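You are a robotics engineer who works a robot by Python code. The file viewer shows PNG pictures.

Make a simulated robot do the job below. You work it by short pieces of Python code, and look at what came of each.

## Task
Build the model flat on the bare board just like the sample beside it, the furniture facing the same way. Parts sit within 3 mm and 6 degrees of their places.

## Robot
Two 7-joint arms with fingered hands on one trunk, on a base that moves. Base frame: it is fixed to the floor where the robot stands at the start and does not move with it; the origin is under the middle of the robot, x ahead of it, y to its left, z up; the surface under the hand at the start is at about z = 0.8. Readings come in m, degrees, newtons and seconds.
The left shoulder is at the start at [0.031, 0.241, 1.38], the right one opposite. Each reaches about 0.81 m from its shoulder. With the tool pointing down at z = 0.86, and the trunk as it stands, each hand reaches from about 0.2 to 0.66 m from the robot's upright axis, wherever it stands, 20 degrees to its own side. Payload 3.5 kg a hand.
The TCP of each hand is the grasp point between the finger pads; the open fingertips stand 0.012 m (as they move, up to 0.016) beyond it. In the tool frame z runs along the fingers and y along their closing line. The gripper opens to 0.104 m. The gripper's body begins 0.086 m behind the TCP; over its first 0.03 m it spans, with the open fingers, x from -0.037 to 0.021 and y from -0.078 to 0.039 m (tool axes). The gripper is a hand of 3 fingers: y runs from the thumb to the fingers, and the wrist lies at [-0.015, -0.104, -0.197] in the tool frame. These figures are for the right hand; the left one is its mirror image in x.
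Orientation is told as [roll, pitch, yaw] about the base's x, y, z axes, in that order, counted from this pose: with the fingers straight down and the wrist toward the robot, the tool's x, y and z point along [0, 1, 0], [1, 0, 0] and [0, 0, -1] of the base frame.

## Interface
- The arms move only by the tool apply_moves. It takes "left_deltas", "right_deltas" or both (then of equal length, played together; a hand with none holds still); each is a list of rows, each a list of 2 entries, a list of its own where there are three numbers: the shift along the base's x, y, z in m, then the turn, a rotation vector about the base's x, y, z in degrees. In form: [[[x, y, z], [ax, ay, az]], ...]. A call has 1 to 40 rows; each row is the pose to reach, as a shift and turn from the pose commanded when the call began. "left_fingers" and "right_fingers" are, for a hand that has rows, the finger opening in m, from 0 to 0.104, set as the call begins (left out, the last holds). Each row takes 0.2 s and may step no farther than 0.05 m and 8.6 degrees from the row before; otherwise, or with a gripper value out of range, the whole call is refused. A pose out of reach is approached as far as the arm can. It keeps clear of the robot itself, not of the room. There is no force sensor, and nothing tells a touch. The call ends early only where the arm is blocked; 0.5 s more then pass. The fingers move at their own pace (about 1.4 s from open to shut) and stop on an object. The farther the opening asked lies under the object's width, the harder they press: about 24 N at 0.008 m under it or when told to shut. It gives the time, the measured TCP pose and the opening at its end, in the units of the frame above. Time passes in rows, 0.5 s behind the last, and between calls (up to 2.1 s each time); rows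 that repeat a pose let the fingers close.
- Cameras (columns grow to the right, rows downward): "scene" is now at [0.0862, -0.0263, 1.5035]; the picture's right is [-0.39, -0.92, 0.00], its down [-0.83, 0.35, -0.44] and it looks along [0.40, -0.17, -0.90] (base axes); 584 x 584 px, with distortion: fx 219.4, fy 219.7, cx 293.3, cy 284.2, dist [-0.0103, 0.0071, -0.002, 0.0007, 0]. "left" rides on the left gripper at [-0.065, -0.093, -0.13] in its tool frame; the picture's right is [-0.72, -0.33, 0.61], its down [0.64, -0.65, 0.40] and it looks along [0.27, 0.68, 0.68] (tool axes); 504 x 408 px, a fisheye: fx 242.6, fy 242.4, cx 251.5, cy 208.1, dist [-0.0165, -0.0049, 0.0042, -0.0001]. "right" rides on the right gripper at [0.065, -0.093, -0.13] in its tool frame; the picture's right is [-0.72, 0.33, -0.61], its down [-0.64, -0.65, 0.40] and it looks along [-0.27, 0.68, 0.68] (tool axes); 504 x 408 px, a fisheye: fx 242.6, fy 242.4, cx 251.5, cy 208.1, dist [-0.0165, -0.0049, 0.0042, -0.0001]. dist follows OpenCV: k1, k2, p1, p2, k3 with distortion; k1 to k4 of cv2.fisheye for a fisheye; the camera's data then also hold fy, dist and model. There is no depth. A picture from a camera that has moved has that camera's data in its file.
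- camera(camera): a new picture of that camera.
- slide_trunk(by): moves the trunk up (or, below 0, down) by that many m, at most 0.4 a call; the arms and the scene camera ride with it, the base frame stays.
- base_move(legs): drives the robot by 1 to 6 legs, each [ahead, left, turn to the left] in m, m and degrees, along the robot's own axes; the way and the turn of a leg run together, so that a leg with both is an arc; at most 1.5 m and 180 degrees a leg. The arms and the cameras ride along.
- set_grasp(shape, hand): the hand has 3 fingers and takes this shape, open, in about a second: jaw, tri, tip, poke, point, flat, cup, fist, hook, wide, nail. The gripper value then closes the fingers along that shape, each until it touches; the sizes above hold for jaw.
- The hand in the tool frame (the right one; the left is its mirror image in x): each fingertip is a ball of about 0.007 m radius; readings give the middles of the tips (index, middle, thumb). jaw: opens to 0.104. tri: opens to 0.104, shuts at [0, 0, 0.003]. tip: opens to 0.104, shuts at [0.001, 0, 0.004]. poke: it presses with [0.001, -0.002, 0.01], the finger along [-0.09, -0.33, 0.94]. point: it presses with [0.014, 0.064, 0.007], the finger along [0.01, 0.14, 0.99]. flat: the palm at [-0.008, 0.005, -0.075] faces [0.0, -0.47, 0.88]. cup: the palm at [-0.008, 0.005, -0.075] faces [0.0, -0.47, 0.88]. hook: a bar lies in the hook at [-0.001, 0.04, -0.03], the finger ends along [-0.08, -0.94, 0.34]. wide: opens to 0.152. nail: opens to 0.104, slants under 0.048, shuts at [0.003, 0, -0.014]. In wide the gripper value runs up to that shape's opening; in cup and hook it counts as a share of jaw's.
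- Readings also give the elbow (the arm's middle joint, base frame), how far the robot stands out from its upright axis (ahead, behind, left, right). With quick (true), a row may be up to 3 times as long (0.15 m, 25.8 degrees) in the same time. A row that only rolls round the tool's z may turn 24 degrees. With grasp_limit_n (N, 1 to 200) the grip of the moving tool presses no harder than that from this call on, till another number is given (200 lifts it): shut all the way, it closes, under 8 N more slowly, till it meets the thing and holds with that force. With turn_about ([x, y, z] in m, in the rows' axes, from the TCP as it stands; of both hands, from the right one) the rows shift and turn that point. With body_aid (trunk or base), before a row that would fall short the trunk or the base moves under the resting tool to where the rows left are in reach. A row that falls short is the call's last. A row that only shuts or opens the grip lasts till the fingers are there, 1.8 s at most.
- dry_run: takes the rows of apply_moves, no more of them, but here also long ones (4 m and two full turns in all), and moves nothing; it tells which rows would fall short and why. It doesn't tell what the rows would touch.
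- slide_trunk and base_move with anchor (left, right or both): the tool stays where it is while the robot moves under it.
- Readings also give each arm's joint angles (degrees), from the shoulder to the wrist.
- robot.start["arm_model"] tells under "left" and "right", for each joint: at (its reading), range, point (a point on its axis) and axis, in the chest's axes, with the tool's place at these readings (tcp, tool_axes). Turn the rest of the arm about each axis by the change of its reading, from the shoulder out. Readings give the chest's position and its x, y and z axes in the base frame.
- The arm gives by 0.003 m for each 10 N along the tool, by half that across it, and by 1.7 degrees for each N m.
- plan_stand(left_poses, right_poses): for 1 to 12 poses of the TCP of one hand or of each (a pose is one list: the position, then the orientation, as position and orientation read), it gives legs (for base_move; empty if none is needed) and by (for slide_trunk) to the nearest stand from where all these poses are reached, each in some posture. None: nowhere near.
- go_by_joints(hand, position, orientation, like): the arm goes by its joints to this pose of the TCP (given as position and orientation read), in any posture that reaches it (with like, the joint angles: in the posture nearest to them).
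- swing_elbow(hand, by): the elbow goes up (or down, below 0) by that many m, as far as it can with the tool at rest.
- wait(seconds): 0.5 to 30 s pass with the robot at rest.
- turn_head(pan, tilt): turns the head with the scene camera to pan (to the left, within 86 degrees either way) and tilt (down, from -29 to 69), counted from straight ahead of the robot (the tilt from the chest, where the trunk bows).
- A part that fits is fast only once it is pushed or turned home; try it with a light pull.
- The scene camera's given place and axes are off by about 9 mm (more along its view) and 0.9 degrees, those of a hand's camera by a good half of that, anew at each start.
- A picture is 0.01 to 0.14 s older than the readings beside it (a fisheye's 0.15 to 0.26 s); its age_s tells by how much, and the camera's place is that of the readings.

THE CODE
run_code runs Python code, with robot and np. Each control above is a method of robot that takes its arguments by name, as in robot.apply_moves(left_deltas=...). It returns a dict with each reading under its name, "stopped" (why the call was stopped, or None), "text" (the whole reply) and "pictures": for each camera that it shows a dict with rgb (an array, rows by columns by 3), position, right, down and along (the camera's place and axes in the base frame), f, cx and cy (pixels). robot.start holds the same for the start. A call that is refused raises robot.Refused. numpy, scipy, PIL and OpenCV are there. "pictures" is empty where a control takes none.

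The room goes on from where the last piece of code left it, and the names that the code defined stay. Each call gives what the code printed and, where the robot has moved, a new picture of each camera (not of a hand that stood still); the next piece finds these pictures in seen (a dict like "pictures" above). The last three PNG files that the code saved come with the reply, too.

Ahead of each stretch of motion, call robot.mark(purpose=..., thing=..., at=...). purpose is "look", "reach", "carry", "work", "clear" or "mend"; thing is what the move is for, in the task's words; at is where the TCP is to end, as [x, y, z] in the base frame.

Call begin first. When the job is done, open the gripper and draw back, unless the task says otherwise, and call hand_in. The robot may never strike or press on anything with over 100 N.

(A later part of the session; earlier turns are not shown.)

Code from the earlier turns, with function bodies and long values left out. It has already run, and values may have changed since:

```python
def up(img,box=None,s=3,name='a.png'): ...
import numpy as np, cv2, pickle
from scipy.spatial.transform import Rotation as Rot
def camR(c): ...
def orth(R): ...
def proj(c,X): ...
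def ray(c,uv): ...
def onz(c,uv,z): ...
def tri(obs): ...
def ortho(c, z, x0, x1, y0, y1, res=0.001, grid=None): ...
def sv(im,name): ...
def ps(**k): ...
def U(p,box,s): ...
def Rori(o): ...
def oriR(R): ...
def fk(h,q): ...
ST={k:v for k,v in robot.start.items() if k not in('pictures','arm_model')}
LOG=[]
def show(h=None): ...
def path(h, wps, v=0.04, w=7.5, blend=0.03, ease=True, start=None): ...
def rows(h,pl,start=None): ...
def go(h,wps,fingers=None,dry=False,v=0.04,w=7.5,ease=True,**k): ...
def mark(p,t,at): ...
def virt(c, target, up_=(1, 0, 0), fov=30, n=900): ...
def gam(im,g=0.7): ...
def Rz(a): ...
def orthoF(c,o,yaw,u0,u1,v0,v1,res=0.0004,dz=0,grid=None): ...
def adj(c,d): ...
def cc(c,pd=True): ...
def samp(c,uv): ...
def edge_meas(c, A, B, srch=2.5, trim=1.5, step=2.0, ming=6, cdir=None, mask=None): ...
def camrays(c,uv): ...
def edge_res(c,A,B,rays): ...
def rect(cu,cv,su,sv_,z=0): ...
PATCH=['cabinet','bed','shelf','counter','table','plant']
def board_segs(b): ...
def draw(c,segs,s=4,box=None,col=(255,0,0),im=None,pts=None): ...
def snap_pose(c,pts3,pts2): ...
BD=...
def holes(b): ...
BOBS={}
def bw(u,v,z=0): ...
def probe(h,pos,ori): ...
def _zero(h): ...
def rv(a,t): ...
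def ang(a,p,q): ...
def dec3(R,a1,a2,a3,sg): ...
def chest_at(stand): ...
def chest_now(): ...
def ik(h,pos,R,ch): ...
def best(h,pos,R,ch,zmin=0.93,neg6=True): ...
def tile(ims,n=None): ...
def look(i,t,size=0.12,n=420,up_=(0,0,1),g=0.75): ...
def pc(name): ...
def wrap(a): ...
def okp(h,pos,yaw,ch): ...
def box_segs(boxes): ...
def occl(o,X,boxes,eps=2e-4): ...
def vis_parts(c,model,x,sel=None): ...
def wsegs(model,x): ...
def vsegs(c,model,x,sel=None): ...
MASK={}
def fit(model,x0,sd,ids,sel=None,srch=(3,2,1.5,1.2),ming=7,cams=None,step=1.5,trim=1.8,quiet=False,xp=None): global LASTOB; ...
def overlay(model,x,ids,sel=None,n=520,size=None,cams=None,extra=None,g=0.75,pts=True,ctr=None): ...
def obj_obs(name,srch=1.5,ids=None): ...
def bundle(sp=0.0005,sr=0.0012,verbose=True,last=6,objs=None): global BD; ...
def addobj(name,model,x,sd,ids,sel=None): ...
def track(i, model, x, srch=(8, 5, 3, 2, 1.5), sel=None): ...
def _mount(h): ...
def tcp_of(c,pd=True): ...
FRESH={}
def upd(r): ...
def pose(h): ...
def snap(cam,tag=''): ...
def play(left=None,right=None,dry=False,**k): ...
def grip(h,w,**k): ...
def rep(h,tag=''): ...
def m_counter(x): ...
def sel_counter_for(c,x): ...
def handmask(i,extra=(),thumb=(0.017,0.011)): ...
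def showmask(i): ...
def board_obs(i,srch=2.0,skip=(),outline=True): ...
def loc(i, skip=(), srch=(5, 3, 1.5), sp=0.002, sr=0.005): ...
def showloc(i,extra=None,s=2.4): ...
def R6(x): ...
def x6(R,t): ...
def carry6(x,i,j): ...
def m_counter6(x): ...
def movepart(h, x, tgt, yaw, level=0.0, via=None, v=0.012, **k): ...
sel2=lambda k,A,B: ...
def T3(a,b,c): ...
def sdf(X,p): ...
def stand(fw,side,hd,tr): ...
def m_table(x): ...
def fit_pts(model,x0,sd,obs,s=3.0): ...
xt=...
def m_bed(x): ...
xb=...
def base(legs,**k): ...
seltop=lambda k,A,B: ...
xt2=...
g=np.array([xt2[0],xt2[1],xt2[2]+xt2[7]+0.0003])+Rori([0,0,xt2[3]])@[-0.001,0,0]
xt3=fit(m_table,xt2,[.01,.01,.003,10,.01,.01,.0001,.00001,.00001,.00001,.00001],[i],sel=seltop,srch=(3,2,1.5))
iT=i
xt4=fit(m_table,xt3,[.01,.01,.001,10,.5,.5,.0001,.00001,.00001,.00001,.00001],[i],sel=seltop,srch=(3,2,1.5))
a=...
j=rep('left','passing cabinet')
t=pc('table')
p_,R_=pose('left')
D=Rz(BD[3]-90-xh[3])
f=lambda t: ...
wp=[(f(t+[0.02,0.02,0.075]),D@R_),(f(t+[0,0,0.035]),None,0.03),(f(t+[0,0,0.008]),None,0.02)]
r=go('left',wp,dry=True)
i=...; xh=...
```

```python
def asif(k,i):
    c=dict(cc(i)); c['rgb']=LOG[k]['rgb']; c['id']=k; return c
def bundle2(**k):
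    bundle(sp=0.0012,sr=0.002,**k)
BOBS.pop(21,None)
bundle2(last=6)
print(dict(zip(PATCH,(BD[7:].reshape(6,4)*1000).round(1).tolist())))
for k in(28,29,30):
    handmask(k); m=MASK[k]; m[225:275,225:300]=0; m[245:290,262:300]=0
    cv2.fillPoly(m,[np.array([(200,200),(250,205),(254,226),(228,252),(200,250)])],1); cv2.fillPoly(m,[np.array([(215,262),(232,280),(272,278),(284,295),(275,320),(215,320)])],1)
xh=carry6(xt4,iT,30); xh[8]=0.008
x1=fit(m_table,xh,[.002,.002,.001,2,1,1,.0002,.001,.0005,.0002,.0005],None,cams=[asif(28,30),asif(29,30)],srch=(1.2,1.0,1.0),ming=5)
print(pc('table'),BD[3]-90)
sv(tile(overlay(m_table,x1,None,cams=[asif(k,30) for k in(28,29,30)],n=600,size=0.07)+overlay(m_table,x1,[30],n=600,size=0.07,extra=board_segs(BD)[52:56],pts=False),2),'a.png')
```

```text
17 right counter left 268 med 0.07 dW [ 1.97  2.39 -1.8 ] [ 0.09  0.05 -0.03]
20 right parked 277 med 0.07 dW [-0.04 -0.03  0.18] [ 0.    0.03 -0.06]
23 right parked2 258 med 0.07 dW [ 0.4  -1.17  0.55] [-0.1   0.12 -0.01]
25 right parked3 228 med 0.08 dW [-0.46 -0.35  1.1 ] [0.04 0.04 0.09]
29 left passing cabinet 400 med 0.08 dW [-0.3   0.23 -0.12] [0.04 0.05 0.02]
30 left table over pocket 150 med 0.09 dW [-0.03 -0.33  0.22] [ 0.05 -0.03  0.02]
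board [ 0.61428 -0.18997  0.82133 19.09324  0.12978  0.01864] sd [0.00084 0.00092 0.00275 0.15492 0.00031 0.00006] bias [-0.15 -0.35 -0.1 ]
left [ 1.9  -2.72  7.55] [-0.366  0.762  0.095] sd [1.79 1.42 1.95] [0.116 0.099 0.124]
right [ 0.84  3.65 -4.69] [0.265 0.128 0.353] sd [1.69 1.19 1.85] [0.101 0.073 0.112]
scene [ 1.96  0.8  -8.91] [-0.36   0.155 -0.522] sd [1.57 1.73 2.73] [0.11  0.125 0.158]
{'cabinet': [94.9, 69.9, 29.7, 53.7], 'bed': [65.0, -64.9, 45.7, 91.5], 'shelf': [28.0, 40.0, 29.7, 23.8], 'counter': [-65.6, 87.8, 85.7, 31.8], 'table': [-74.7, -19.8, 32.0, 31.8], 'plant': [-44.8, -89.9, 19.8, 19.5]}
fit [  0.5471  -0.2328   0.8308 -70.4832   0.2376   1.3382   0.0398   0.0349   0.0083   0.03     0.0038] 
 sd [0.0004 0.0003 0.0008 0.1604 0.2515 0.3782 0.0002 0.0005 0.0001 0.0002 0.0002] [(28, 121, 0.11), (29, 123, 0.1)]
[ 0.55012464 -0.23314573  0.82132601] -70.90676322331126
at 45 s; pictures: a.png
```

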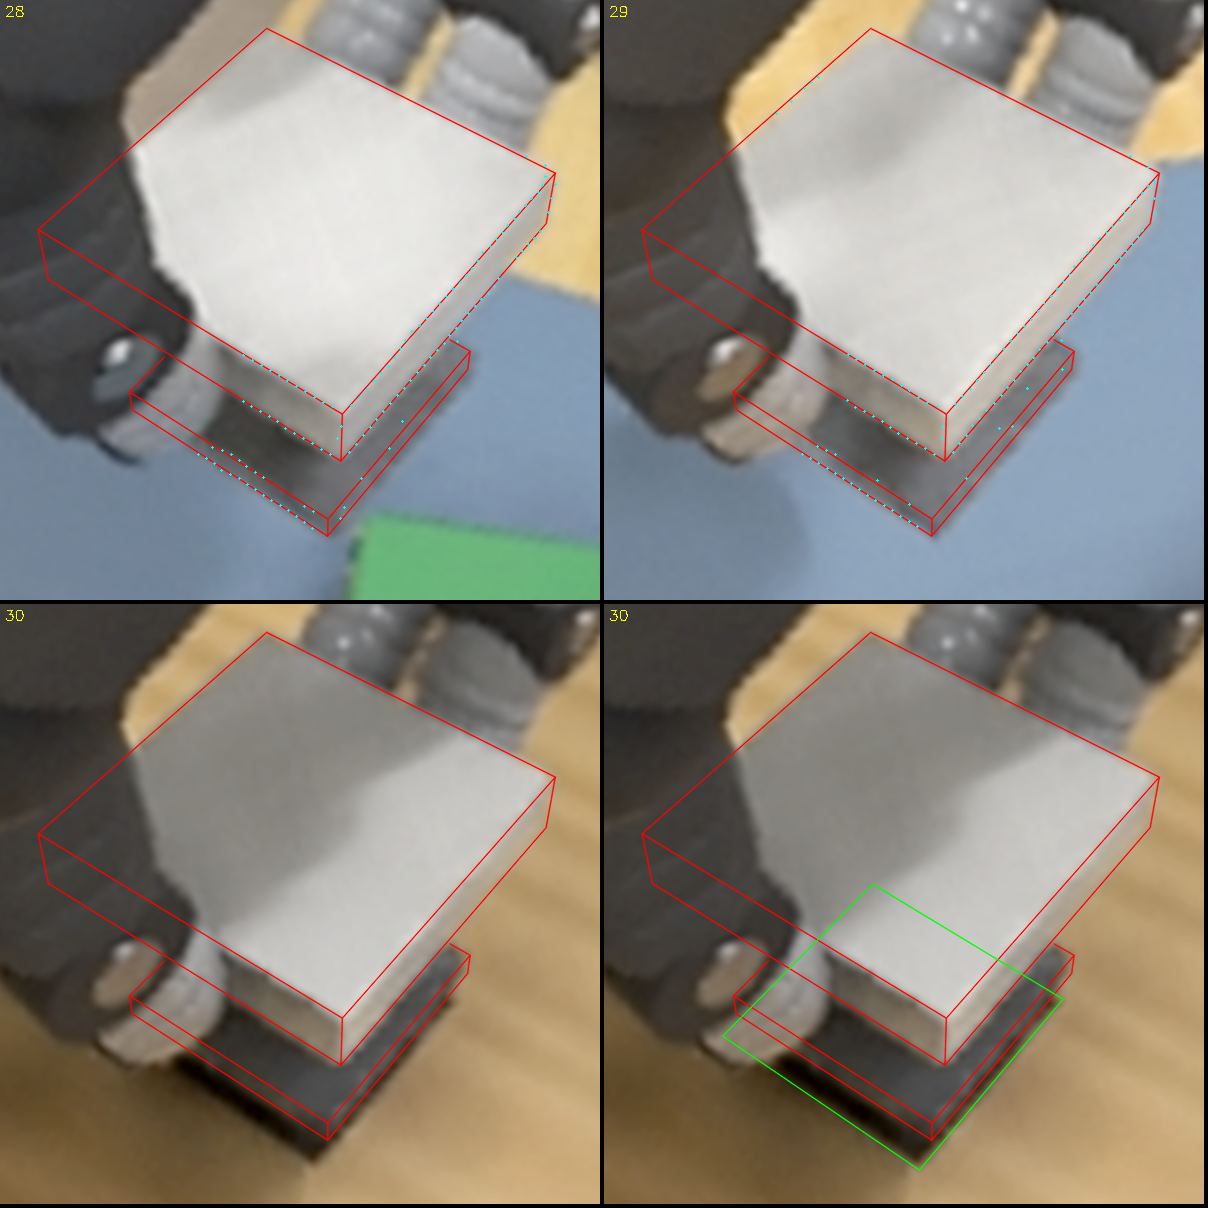

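```python
src=open('lib8.py').read().replace("add((b[6]-0.156)/0.001,[6])","add((b[6]-0.155)/0.0001,[6]); add((b[4]-0.13)/0.00002,[4])")
src=src.replace("OBJ={}","OBJ=globals().get('OBJ',{})")
open('lib8.py','w').write(src); exec(src)
bundle2(last=2)
print(dict(zip(PATCH,(BD[7:].reshape(6,4)*1000).round(1).tolist())))
def sel_t(k,A,B):
    if k>=24: return False
    if k>=12 and A[2]>0.001 and B[2]>0.001: return np.abs(A+B)[:2].max()>0.02 and False
    return True
x0=carry6(xt4,iT,30); x0[8]=0.008; x0[10]=0.004; x0[7]=0.036; x0[2]-=0.0014; x0[6]=0.04; x0[9]=0.03
x29=fit(m_table,x0,[.002,.002,.002,2,2,2,.0001,.001,.0003,.0001,.0003],None,cams=[asif(29,30)],sel=sel_t,srch=(2,1.5,1.0),ming=5)
a=overlay(m_table,x29,None,cams=[asif(29,30)],n=600,size=0.07,sel=sel_t)
sel_s=lambda k,A,B:k<12
x30=fit(m_table,x29,[.001,.001,.001,1,1,1,1e-5,1e-5,1e-5,1e-5,1e-5],[30],sel=sel_s,srch=(1.5,1.0),ming=5)
print(pc('table'),BD[3]-90)
sv(tile(a+overlay(m_table,x30,[30],n=600,size=0.07,g=0.5)),'a.png')
sv(tile([look(k,x30[:3]+[0,0,0.015],0.06,600,g=0.5)['rgb'] for k in(30,)]+[gam(virt(asif(29,30),x30[:3]+[0,0,0.015],(0,0,1),np.degrees(2*np.arctan(0.03/np.linalg.norm(x30[:3]+[0,0,0.015]-cc(30)['position']))),600)['rgb'],0.5)]),'b.png')
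```

```text
29 left passing cabinet 400 med 0.08 dW [-0.04  0.22 -0.17] [0.04 0.05 0.02]
30 left table over pocket 150 med 0.09 dW [-0.16 -0.29  0.05] [ 0.06 -0.03  0.02]
board [ 0.61475 -0.18991  0.82079 19.09605  0.13     0.01867] sd [0.00052 0.00092 0.00265 0.15472 0.00002 0.00004] bias [-0.15 -0.35 -0.1 ]
left [ 1.69 -2.53  7.73] [-0.365  0.76   0.092] sd [1.77 1.4  1.93] [0.116 0.099 0.124]
right [ 0.76  3.66 -4.6 ] [0.267 0.128 0.352] sd [1.68 1.19 1.85] [0.101 0.073 0.112]
scene [ 1.82  1.08 -9.44] [-0.358  0.154 -0.524] sd [1.56 1.69 2.62] [0.11  0.125 0.158]
{'cabinet': [95.0, 70.0, 29.7, 53.8], 'bed': [65.1, -65.1, 45.8, 91.6], 'shelf': [28.0, 40.0, 29.8, 23.8], 'counter': [-65.8, 88.0, 85.9, 31.8], 'table': [-74.9, -19.8, 32.0, 31.8], 'plant': [-44.9, -90.0, 19.9, 19.5]}
fit [  0.5474  -0.2338   0.8284 -70.8391  -0.7803   1.8718   0.04     0.0362   0.0081   0.03     0.004 ] 
 sd [0.0005 0.0004 0.001  0.2032 0.2592 0.3924 0.0001 0.0006 0.0002 0.0001 0.0003] [(29, 139, 0.11)]
fit [  0.5481  -0.2328   0.8289 -69.8296   0.0738   0.2833   0.04     0.0362   0.0081   0.03     0.004 ] 
 sd [0.0004 0.0004 0.0004 0.2157 0.353  0.3652 0.     0.     0.     0.     0.    ] [(30, 105, 0.14)]
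[ 0.55048714 -0.23315998  0.82078697] -70.90395296657057
at 45 s; pictures: a.png, b.png
```

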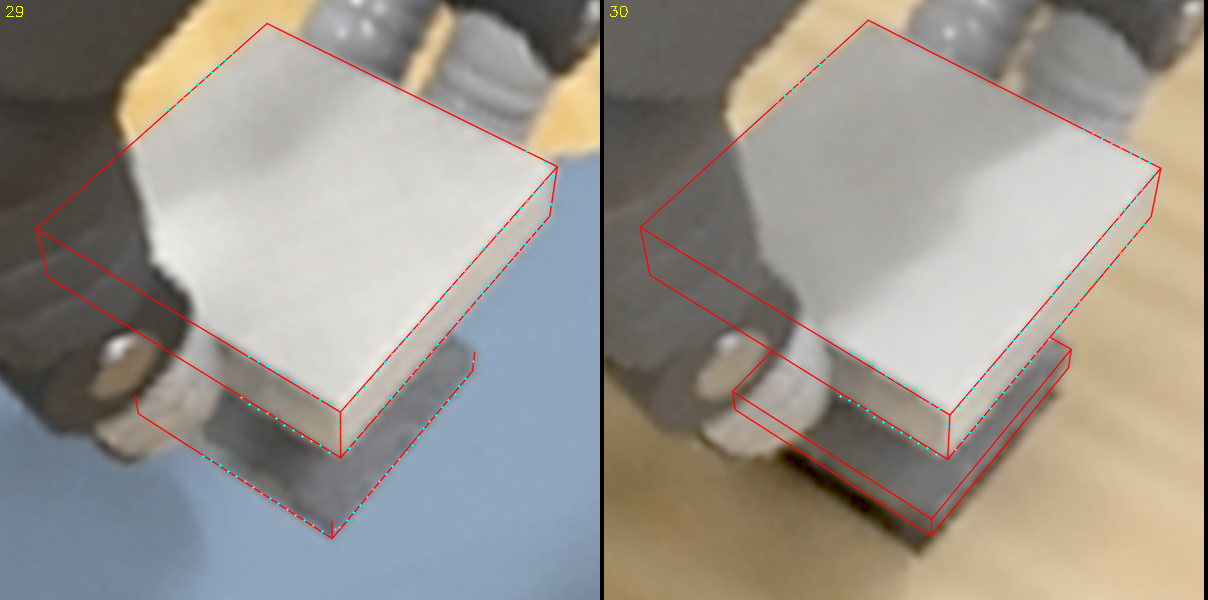

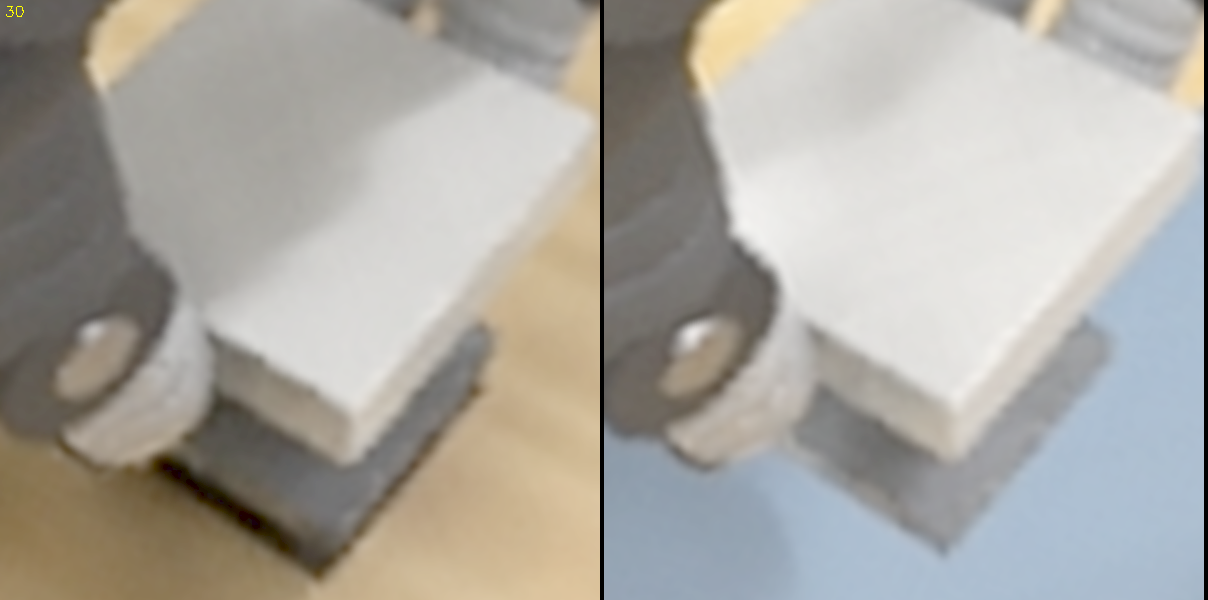

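```python
t=pc('table'); FRESH['left']=30
movepart('left',x30,t+[0,0,0.0015],BD[3]-90,v=0.004,ease=False)
i=rep('left','table at rim'); MASK[i]=MASK[30]; loc(i,skip=(12,13))
xa=carry6(x30,30,i); print(xa[:6].round(4))
x31=fit(m_table,xa,[.001,.001,.0005,1,1,1,1e-5,1e-5,1e-5,1e-5,1e-5],[i],sel=sel_s,srch=(1.5,1.0),ming=5); print(t)
sv(tile(overlay(m_table,x31,[i],n=600,size=0.07,g=0.5,extra=board_segs(BD)[52:56])+[look(i,x31[:3]+[0,0,0.015],0.06,600,g=0.5)['rgb']]),'a.png')
```

```text
["left joints allow a turn about the tool's z of: [180.0, -220.0]"]
pic 31 table at rim tcp [ 0.5499 -0.2339  0.8589] [  0.02  -0.1  -72.57] read [0.5504, -0.2332, 0.8588] [0.0, -0.2, -72.6] gap 0.0356 elbow [0.4849, 0.1435, 1.0371] q [10.1, 49.1, -13.4, 110.2, 41.2, -61.2, 13.3] t 45.6
loc 31 n 146 med 0.08 out 0 tcp [ 0.5491 -0.2339  0.8594] [ -0.05  -0.15 -72.33] vs given [-0.7 -0.   0.5] [-0.07 -0.05  0.24]
[  0.5499  -0.2335   0.8226 -70.6752   0.126    0.306 ]
fit [  0.55    -0.2334   0.8226 -70.5845   0.2863   0.203    0.04     0.0362   0.0081   0.03     0.004 ] 
 sd [0.0003 0.0003 0.0003 0.2    0.3487 0.3345 0.     0.     0.     0.     0.    ] [(31, 103, 0.13)]
[ 0.55048714 -0.23315998  0.82078697]
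at 46 s; pictures: scene, left, a.png
```

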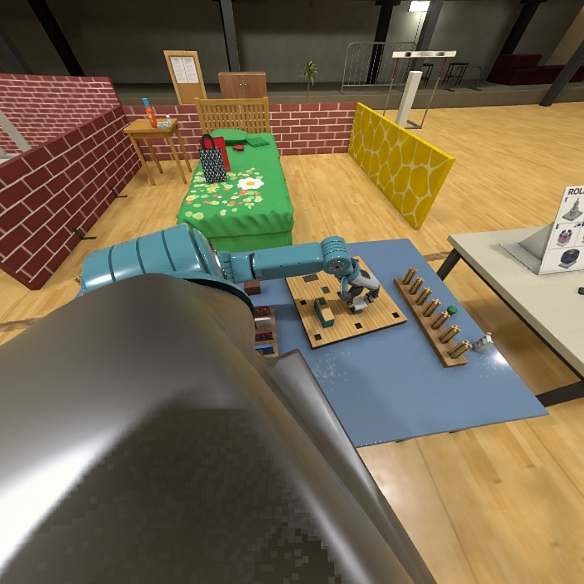

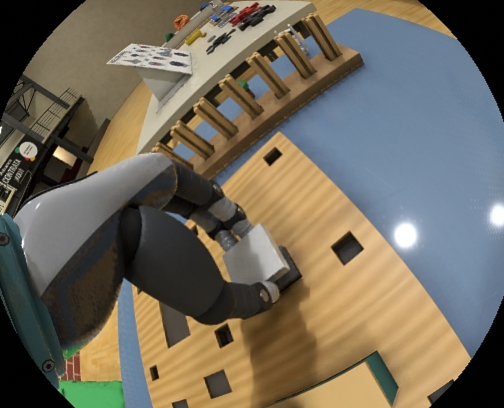

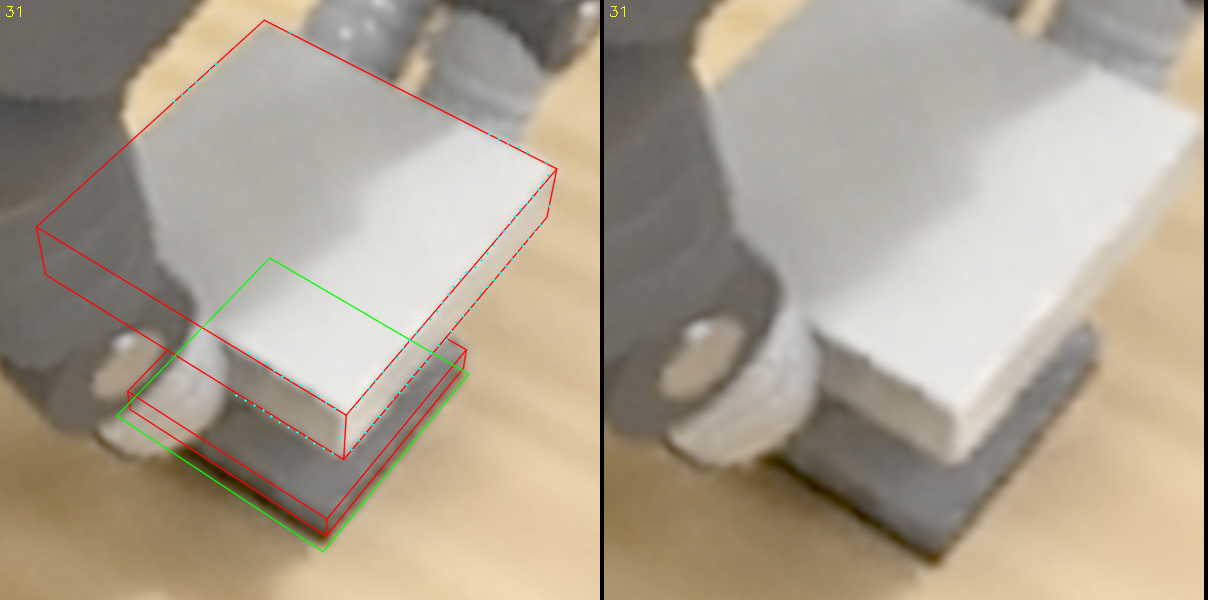

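```python
movepart('left',x31,t+[0,0,-0.004],BD[3]-90,v=0.003,ease=False)
i=rep('left','table in'); MASK[i]=MASK[30]; loc(i,skip=(12,13))
xa=carry6(x31,31,i); print(xa[:6].round(4))
x32=fit(m_table,xa,[.001,.001,.001,1,1,1,1e-5,1e-5,1e-5,1e-5,1e-5],[i],sel=sel_s,srch=(1.5,1.0),ming=5); print(t)
sv(tile(overlay(m_table,x32,[i],n=600,size=0.07,g=0.5,extra=board_segs(BD)[52:56])+[look(i,x32[:3]+[0,0,0.015],0.06,600,g=0.5)['rgb']]),'a.png')
```

```text
["left joints allow a turn about the tool's z of: [180.0, -220.0]"]
pic 32 table in tcp [ 0.5519 -0.2347  0.8534] [ -0.02  -0.28 -73.07] read [0.5512, -0.2324, 0.8544] [0.0, -0.2, -73.1] gap 0.0356 elbow [0.4831, 0.1441, 1.0365] q [9.9, 49.0, -13.7, 109.3, 41.5, -60.0, 12.2] t 46.3
loc 32 n 152 med 0.09 out 0 tcp [ 0.5501 -0.2333  0.855 ] [ -0.01  -0.33 -72.6 ] vs given [-1.9  1.3  1.6] [ 0.01 -0.05  0.46]
[  0.5509  -0.2329   0.8183 -70.8541   0.1259   0.1169]
fit [  0.5507  -0.2329   0.8184 -70.7752   0.1079   0.3188   0.04     0.0362   0.0081   0.03     0.004 ] 
 sd [0.0004 0.0004 0.0004 0.2115 0.3579 0.3544 0.     0.     0.     0.     0.    ] [(32, 103, 0.12)]
[ 0.55048714 -0.23315998  0.82078697]
at 46 s; pictures: scene, left, a.png
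```

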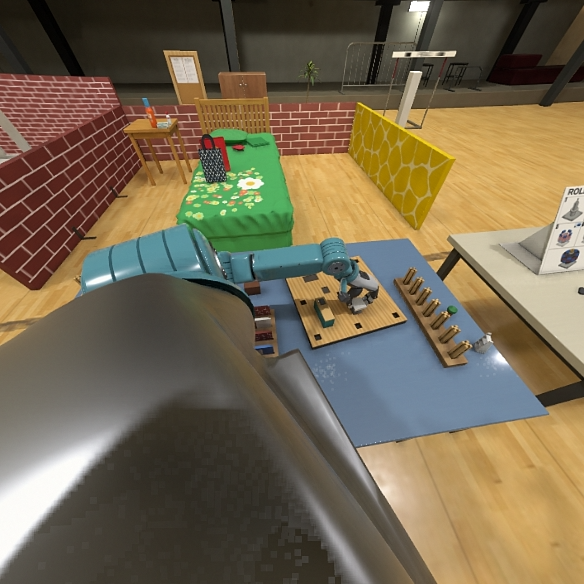

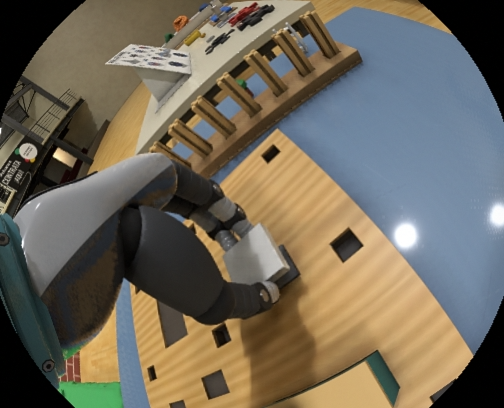

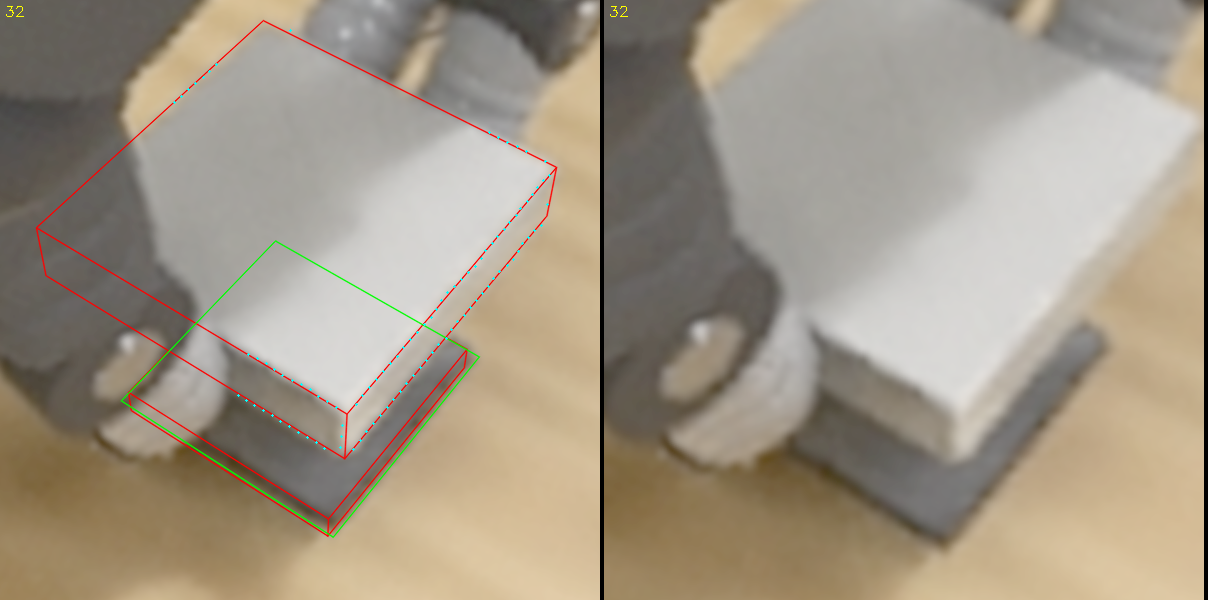

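```python
xb[0:2]+=[-0.001,0]
selb=lambda k,A,B: True
for k in(28,): xb2=fit(m_bed,xb,[.005,.005,.001,3,.01,.01,.0003,.0003,.0005,.0005,.0003,.001,.0003],[k],srch=(3,2,1.2))
sv(tile(overlay(m_bed,xb2,[28],n=700)),'b.png')
p_,R_=pose('left'); yb=xb2[3]+180
g=np.array([xb2[0],xb2[1],xb2[2]+0.019])+Rori([0,0,yb])@[-0.001,0,0]
wp=[(p_+[0,0,0.035],None,0.025),([0.60,-0.12,0.93],[0,0,-30]),([0.69,0.10,0.93],[0,0,45]),(g+[0,0,0.08],[0,0,yb]),(g+[0,0,0.045],None,0.025)]
r=go('left',wp+[(g,None)],dry=True,w=8.4,v=0.048)
for p1,R1 in path('left',wp+[(g,None)],w=8.4,v=0.048)[::4]:
    m,d,q,E=best('left',p1,R1,chest_now()); print(p1.round(3),oriR(R1).round(0),round(m),round(d,3),q.round(0),E.round(2))
```

```text
fit [  0.7358   0.2881   0.7969 -66.824    0.0006  -0.0002   0.0894   0.0428   0.0093   0.0163   0.0001   0.034    0.0039] 
 sd [0.0003 0.0001 0.0007 0.088  0.01   0.01   0.0002 0.0002 0.0003 0.0003 0.0001 0.0005 0.0001] [(28, 344, 0.15)]
DRY: left hand would fall short: row 24, 25, 26, 27 (row 24: the arm is stretched; short by 0.011 m and 162.0 degrees; another posture of the arm reaches the last pose; with body_aid the robot looks for a place from which the rows are in reach)
[ 0.55  -0.233  0.87 ] [ -0.  -0. -73.] 32 0.374 [ 10.  20.  11. 112.  31. -82. -13.] [0.39 0.09 0.96]
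[ 0.581 -0.162  0.915] [ -0.  -0. -46.] 19 0.318 [  7.  15.  22. 125.  17. -94.   3.] [0.36 0.09 0.95]
[ 0.621 -0.069  0.93 ] [  0.   0. -13.] 14 0.296 [   2.   18.   30.  130.    4. -101.   25.] [0.36 0.12 0.95]
[0.661 0.029 0.93 ] [ 0.  0. 21.] 19 0.318 [-40.  63.  36. 125.  31. -95.  96.] [0.47 0.27 1.14]
[0.696 0.126 0.925] [ 0.  0. 54.] 32 0.374 [ 65. 105. -90. 112.  55. -82. 132.] [0.51 0.26 1.27]
[0.719 0.218 0.909] [ 0.  0. 88.] 43 0.454 [ 76.  20. 102.  89. -97. -56.  45.] [ 0.51 -0.09  1.14]
[0.737 0.288 0.872] [  0.   0. 113.] 41 0.536 [  64.   40.  106.   58. -103.  -73.   80.] [0.54 0.02 1.12]
at 46 s; pictures: scene, b.png
```

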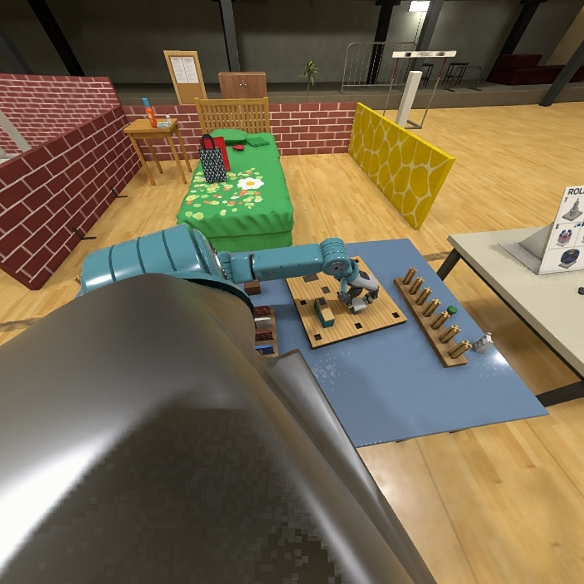

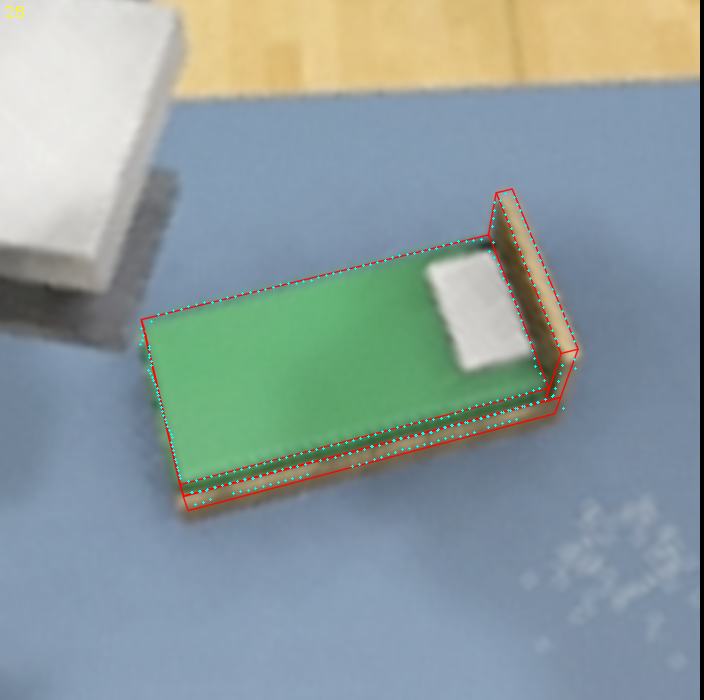

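```python
def rows(h,pl,start=None):
    p0,R0=start if start is not None else pose(h); out=[]; prev=np.zeros(3)
    for p,R in pl:
        r=Rot.from_matrix(R@R0.T).as_rotvec(degrees=True); n=np.linalg.norm(r)
        if n>90:
            r2=r-360*r/n
            if np.linalg.norm(r2-prev)<np.linalg.norm(r-prev): r=r2
        prev=r; out.append([[float(x) for x in np.round(p-p0,5)],[float(x) for x in np.round(r,3)]])
    return out
g=np.array([0.734,0.288,0.799+0.019]); yb=113.4
wp=[(p_+[0,0,0.035],None,0.025),([0.62,-0.12,0.93],[0,0,-30]),([0.71,0.10,0.93],[0,0,45]),(g+[0,0,0.08],[0,0,yb]),(g+[0,0,0.045],None,0.025)]
r=go('left',wp+[(g,None)],dry=True,w=8.2,v=0.048)
if r['text'].startswith('every'):
    mark('clear','white table',p_+[0,0,0.035])
    grip('left',0.062)
    mark('reach','bed',g)
    go('left',wp,w=8.2,v=0.048,fingers=0.104)
    i=rep('left','bed hover'); handmask(i); s=snap('scene','bed hover')
    sv(tile(overlay(m_bed,xb,[i],n=800,pts=False)),'a.png'); up(LOG[i]['rgb'],None,2.5,'b.png')
```

```text
DRY: every row is in reach
["left joints allow a turn about the tool's z of: [180.0, -220.0]"]
["left joints allow a turn about the tool's z of: [120.0, -20.0]"]
pic 33 bed hover tcp [0.7344 0.287  0.8615] [  0.18   0.09 113.13] read [0.7353, 0.2869, 0.8624] [0.2, 0.2, 113.1] gap 0.0986 elbow [0.4832, 0.2167, 1.0856] q [-9.2, 55.7, 40.8, 57.0, 19.1, -108.6, 119.1] t 53.6
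at 54 s; pictures: scene, left, a.png, b.png
```

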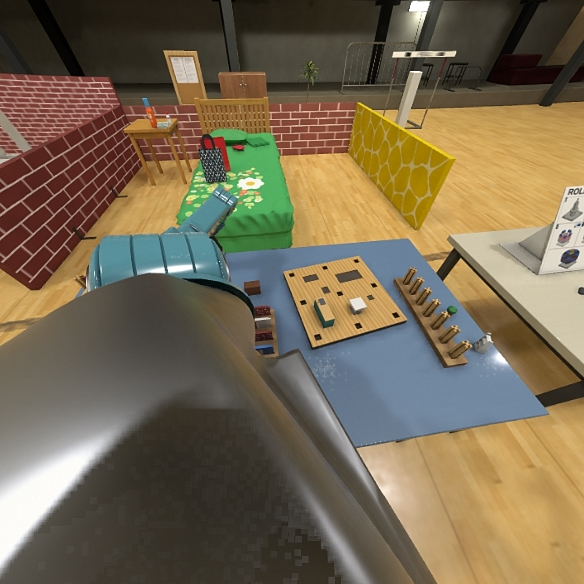

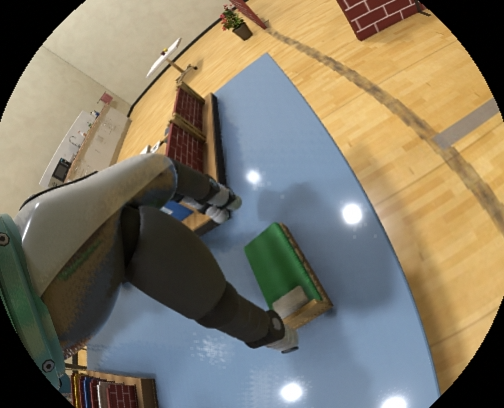

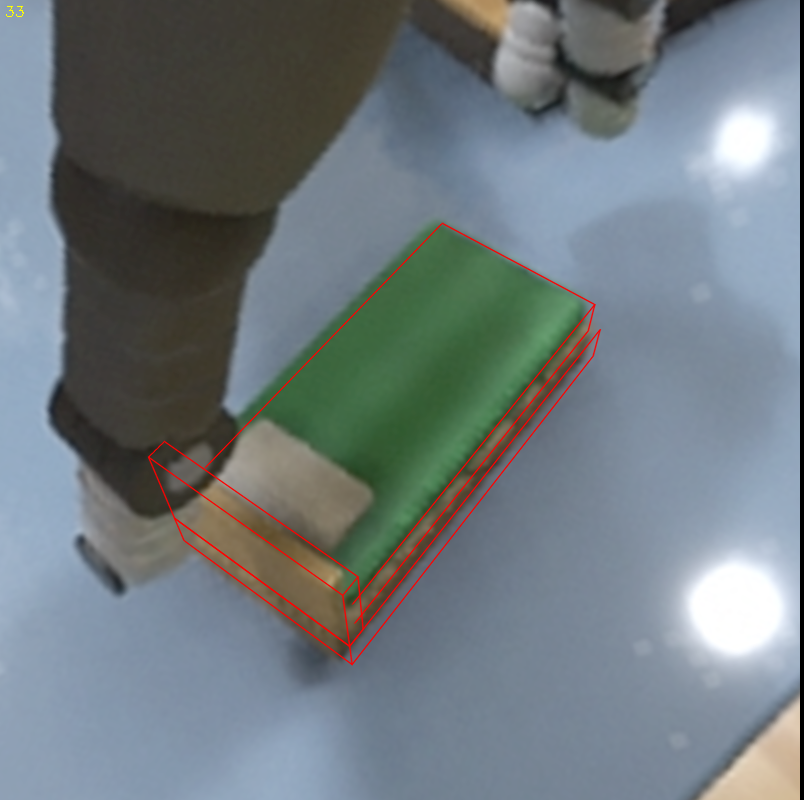

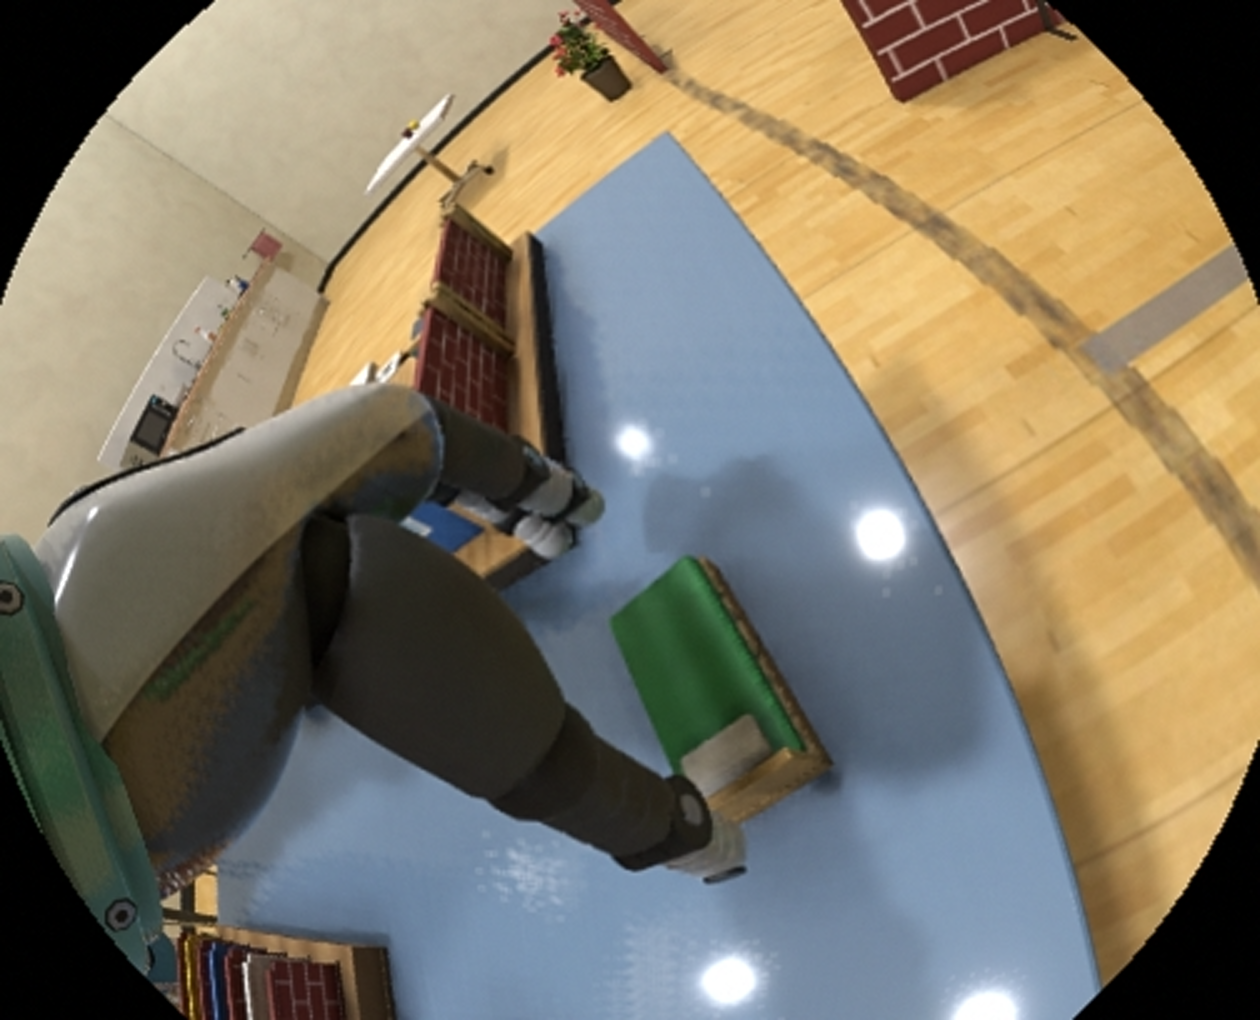

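```python
print(ST['left_fingertips'],ST['left_finger_gap'])
def sil_sel(c,model,x,keep=()):
    # only outline edges (one adjacent face seen) plus listed ones
    R,t,bx=model(x); o=R.T@(c['position']-t); S=box_segs(bx); ok=set(keep)
    for k,(A,B) in enumerate(S):
        lo,hi=map(np.array,bx[k//12]); ax=int(np.argmax(np.abs(B-A))); f=[]
        for a in range(3):
            if a==ax: continue
            sg=1 if abs(A[a]-hi[a])<1e-9 else -1; f.append((o[a]-A[a])*sg>0)
        if f[0]!=f[1]: ok.add(k)
    return ok
def mk(ks,drop=()): return lambda k,A,B:(k in ks) and k not in drop
S_=box_segs(m_bed(xb)[2])
for k,(A,B) in enumerate(S_): print(k,A.round(3),B.round(3)) if k<12 else None
v=look(33,[0.732,0.288,0.81],0.125,1000,g=0.6); sv(v['rgb'],'a.png')
v2=look(26,[0.732,0.288,0.81],0.125,700,g=0.6);v3=look(28,[0.732,0.288,0.81],0.125,700,g=0.6); sv(tile([v2['rgb'],v3['rgb']]),'b.png')
```

```text
[[-0.0059, 0.0583, 0.0028], [0.0115, 0.0595, 0.0043], [0.0002, -0.0592, 0.002]] 0.0986
0 [-0.045 -0.022  0.   ] [ 0.045 -0.022  0.   ]
1 [-0.045 -0.022  0.   ] [-0.045  0.022  0.   ]
2 [-0.045 -0.022  0.   ] [-0.045 -0.022  0.01 ]
3 [ 0.045 -0.022  0.   ] [0.045 0.022 0.   ]
4 [ 0.045 -0.022  0.   ] [ 0.045 -0.022  0.01 ]
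5 [-0.045  0.022  0.   ] [0.045 0.022 0.   ]
6 [-0.045  0.022  0.   ] [-0.045  0.022  0.01 ]
7 [0.045 0.022 0.   ] [0.045 0.022 0.01 ]
8 [-0.045 -0.022  0.01 ] [ 0.045 -0.022  0.01 ]
9 [-0.045 -0.022  0.01 ] [-0.045  0.022  0.01 ]
10 [ 0.045 -0.022  0.01 ] [0.045 0.022 0.01 ]
11 [-0.045  0.022  0.01 ] [0.045 0.022 0.01 ]
at 54 s; pictures: a.png, b.png
```

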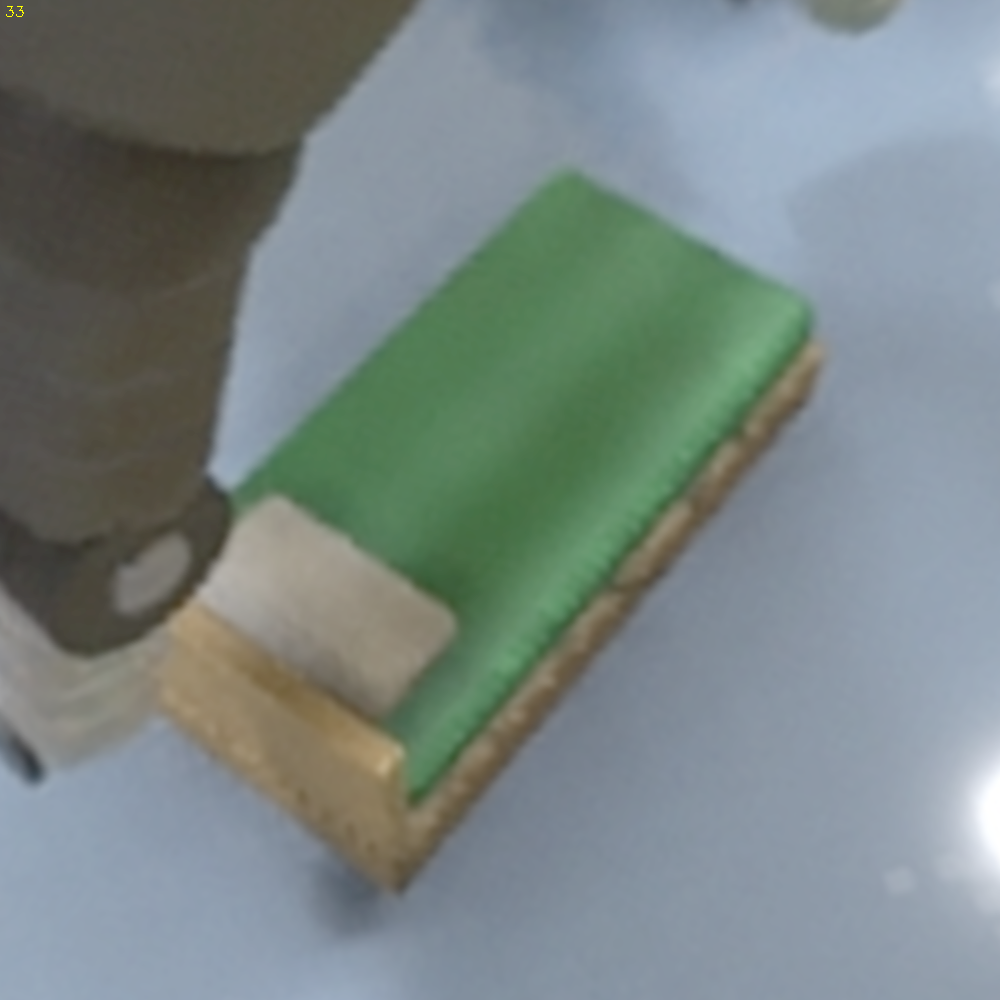

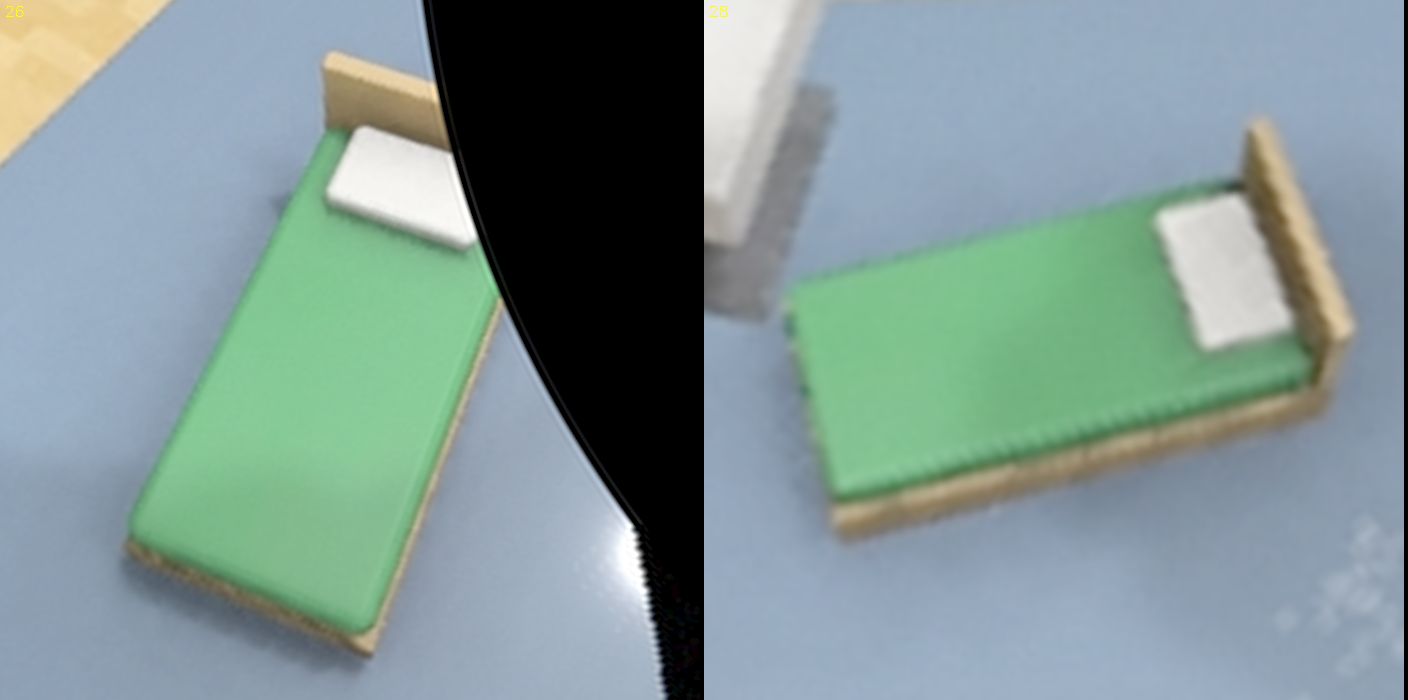

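```python
x0=np.array([0.7315,0.2875,0.799,-66.6,0,0,0.09,0.044,0.01,0.019,0.002,0.034,0.004])
handmask(28); handmask(26)
out={}
for k in (26,28,33):
    c=cc(k); s_=mk(sil_sel(c,m_bed,x0))
    out[k]=fit(m_bed,x0,[.005,.005,.001,3,.01,.01,.0001,.0001,.0001,.001,.0005,.001,.0002],[k],sel=s_,srch=(4,3,2,1.2))
    if k==26: a=[]
    a+=overlay(m_bed,out[k],[k],n=600,sel=s_)
sv(tile(a,2),'a.png')
```

```text
fit [  0.7335   0.2865   0.7947 -66.7826  -0.0001  -0.0003   0.09     0.0439   0.01     0.0153  -0.0002   0.0334   0.0039] 
 sd [0.0001 0.0001 0.0006 0.055  0.01   0.01   0.0001 0.0001 0.0001 0.0006 0.     0.0005 0.0002] [(26, 290, 0.08)]
fit [  0.7333   0.2893   0.7957 -66.71     0.0002   0.0002   0.0899   0.0441   0.01     0.0232   0.0025   0.03     0.004 ] 
 sd [0.0003 0.0001 0.0006 0.1133 0.01   0.01   0.0001 0.0001 0.0001 0.0004 0.0001 0.0007 0.0002] [(28, 215, 0.15)]
fit [  0.7303   0.2869   0.8005 -66.8809   0.0002  -0.0002   0.09     0.044    0.01     0.02     0.0021   0.0352   0.004 ] 
 sd [0.0002 0.0001 0.0007 0.0702 0.01   0.01   0.0001 0.0001 0.0001 0.0005 0.0001 0.0005 0.0001] [(33, 267, 0.1)]
at 54 s; pictures: a.png
```

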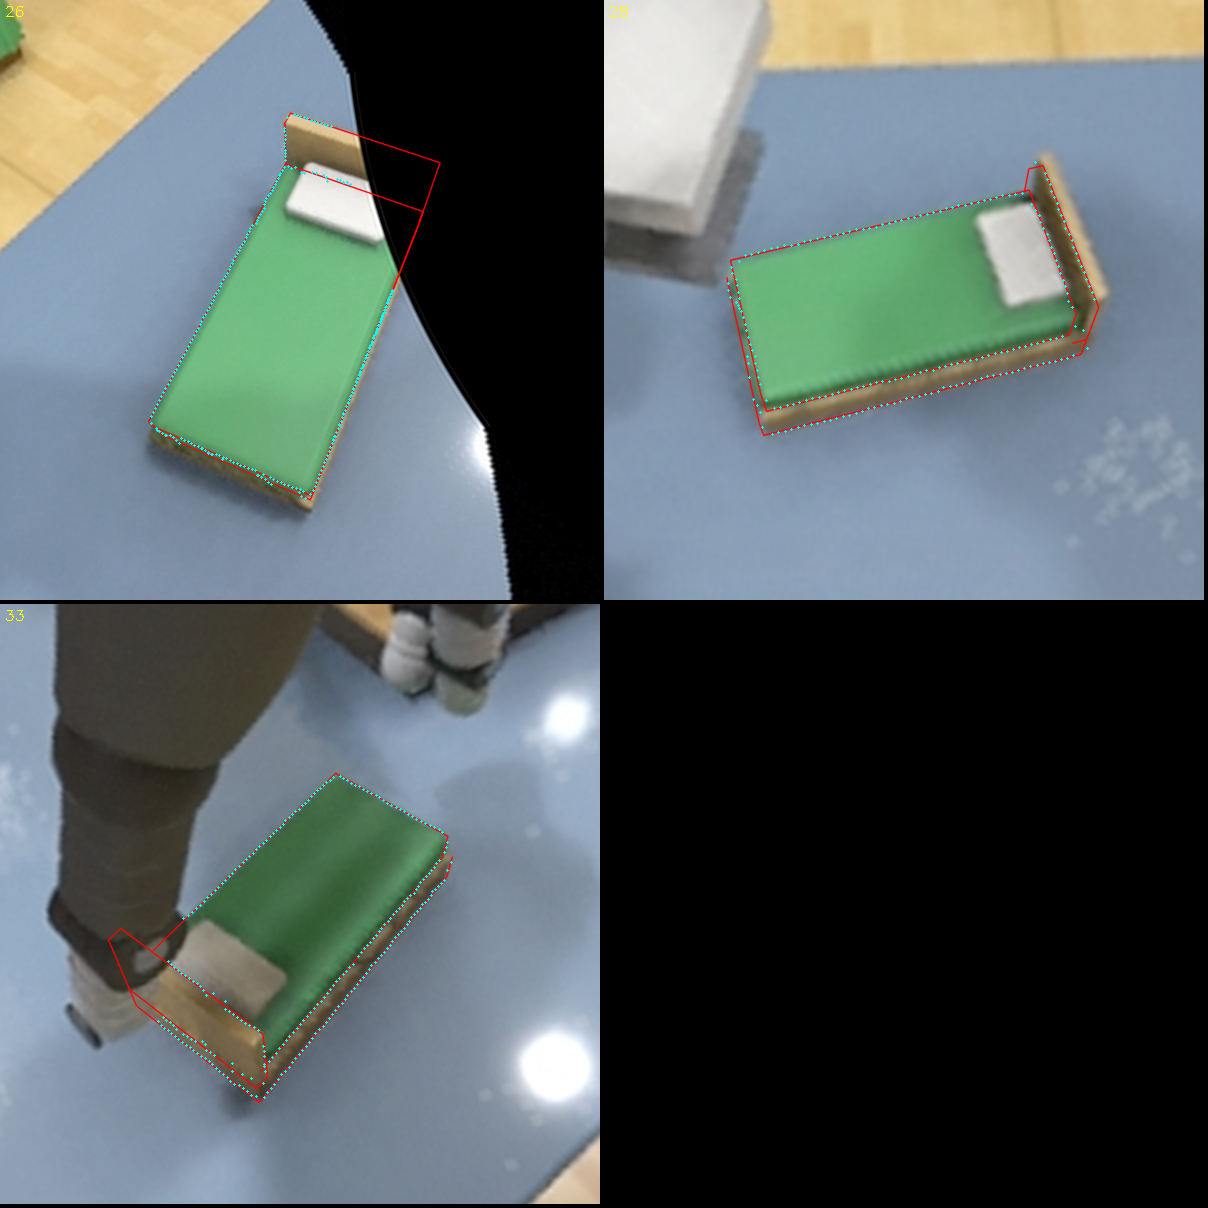

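```python
xb=out[33]; FRESH['left']=33; yb=xb[3]+180
g=np.array([xb[0],xb[1],xb[2]+0.0185])+Rori([0,0,yb])@[-0.001,0,0]
mark('reach','bed',g)
go('left',[(g+[0,0,0.03],[0,0,yb],0.015),(g,None,0.012)])
i=rep('left','bed around'); handmask(i,thumb=(0.015,0.009))
s_=mk(sil_sel(cc(i),m_bed,xb),drop=(10,))
SDB=[.004,.004,.002,3,.01,.01,1e-5,1e-5,1e-5,1e-5,1e-5,1e-5,1e-5]
xb3=fit(m_bed,xb,SDB,[i],sel=s_,srch=(4,3,2,1.2)); p_,R_=tcp_of(i); e=R_.T@(xb3[:3]-p_); print('in tool',e)
a=overlay(m_bed,xb3,[i],n=600,sel=s_)
if abs(e[1])<0.004 and abs(e[0])<0.005 and 0.016<e[2]<0.0225:
    grip('left',0.075,grasp_limit_n=10)
    i=rep('left','bed gripped'); handmask(i,thumb=(0.015,0.009)); iB=i; print(ST['left_fingertips'])
    xb4=fit(m_bed,xb3,[.003,.003,.001,3,1,1]+SDB[6:],[i],sel=s_,srch=(4,3,2,1.2)); a+=overlay(m_bed,xb4,[i],n=600,sel=s_)
sv(tile(a),'a.png')
```

```text
["left joints allow a turn about the tool's z of: [110.0, -20.0]"]
pic 35 bed around tcp [0.7303 0.2875 0.8192] [ -0.23   0.27 113.08] read [0.7306, 0.2887, 0.819] [-0.2, 0.3, 113.1] gap 0.0986 elbow [0.4835, 0.2021, 1.0693] q [-5.2, 53.2, 36.6, 51.0, 17.2, -101.9, 120.2] t 55.1
fit [  0.7291   0.2876   0.8007 -66.8456   0.0022  -0.0006   0.09     0.044    0.01     0.02     0.0021   0.0352   0.004 ] 
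 sd [0.0001 0.0001 0.0003 0.0598 0.01   0.01   0.     0.     0.     0.     0.     0.     0.    ] [(35, 203, 0.16)]
in tool [0.00114619 0.00065362 0.01844532]
["left joints allow a turn about the tool's z of: [110.0, -20.0]"]
pic 36 bed gripped tcp [0.7302 0.2874 0.8194] [ -0.26   0.17 113.08] read [0.7306, 0.2886, 0.8192] [-0.2, 0.2, 113.1] gap 0.0864 elbow [0.4835, 0.2021, 1.0693] q [-5.1, 53.3, 36.5, 51.0, 17.1, -101.9, 120.2] t 56.0
[[-0.0066, 0.0522, 0.0041], [0.0106, 0.0522, 0.0042], [-0.0002, -0.0496, 0.0032]]
fit [  0.7285   0.289    0.8006 -67.1569   0.9363  -0.4411   0.09     0.044    0.01     0.02     0.0021   0.0352   0.004 ] 
 sd [0.0002 0.0001 0.0005 0.071  0.1625 0.2501 0.     0.     0.     0.     0.     0.     0.    ] [(36, 193, 0.09)]
at 56 s; pictures: scene, left, a.png
```

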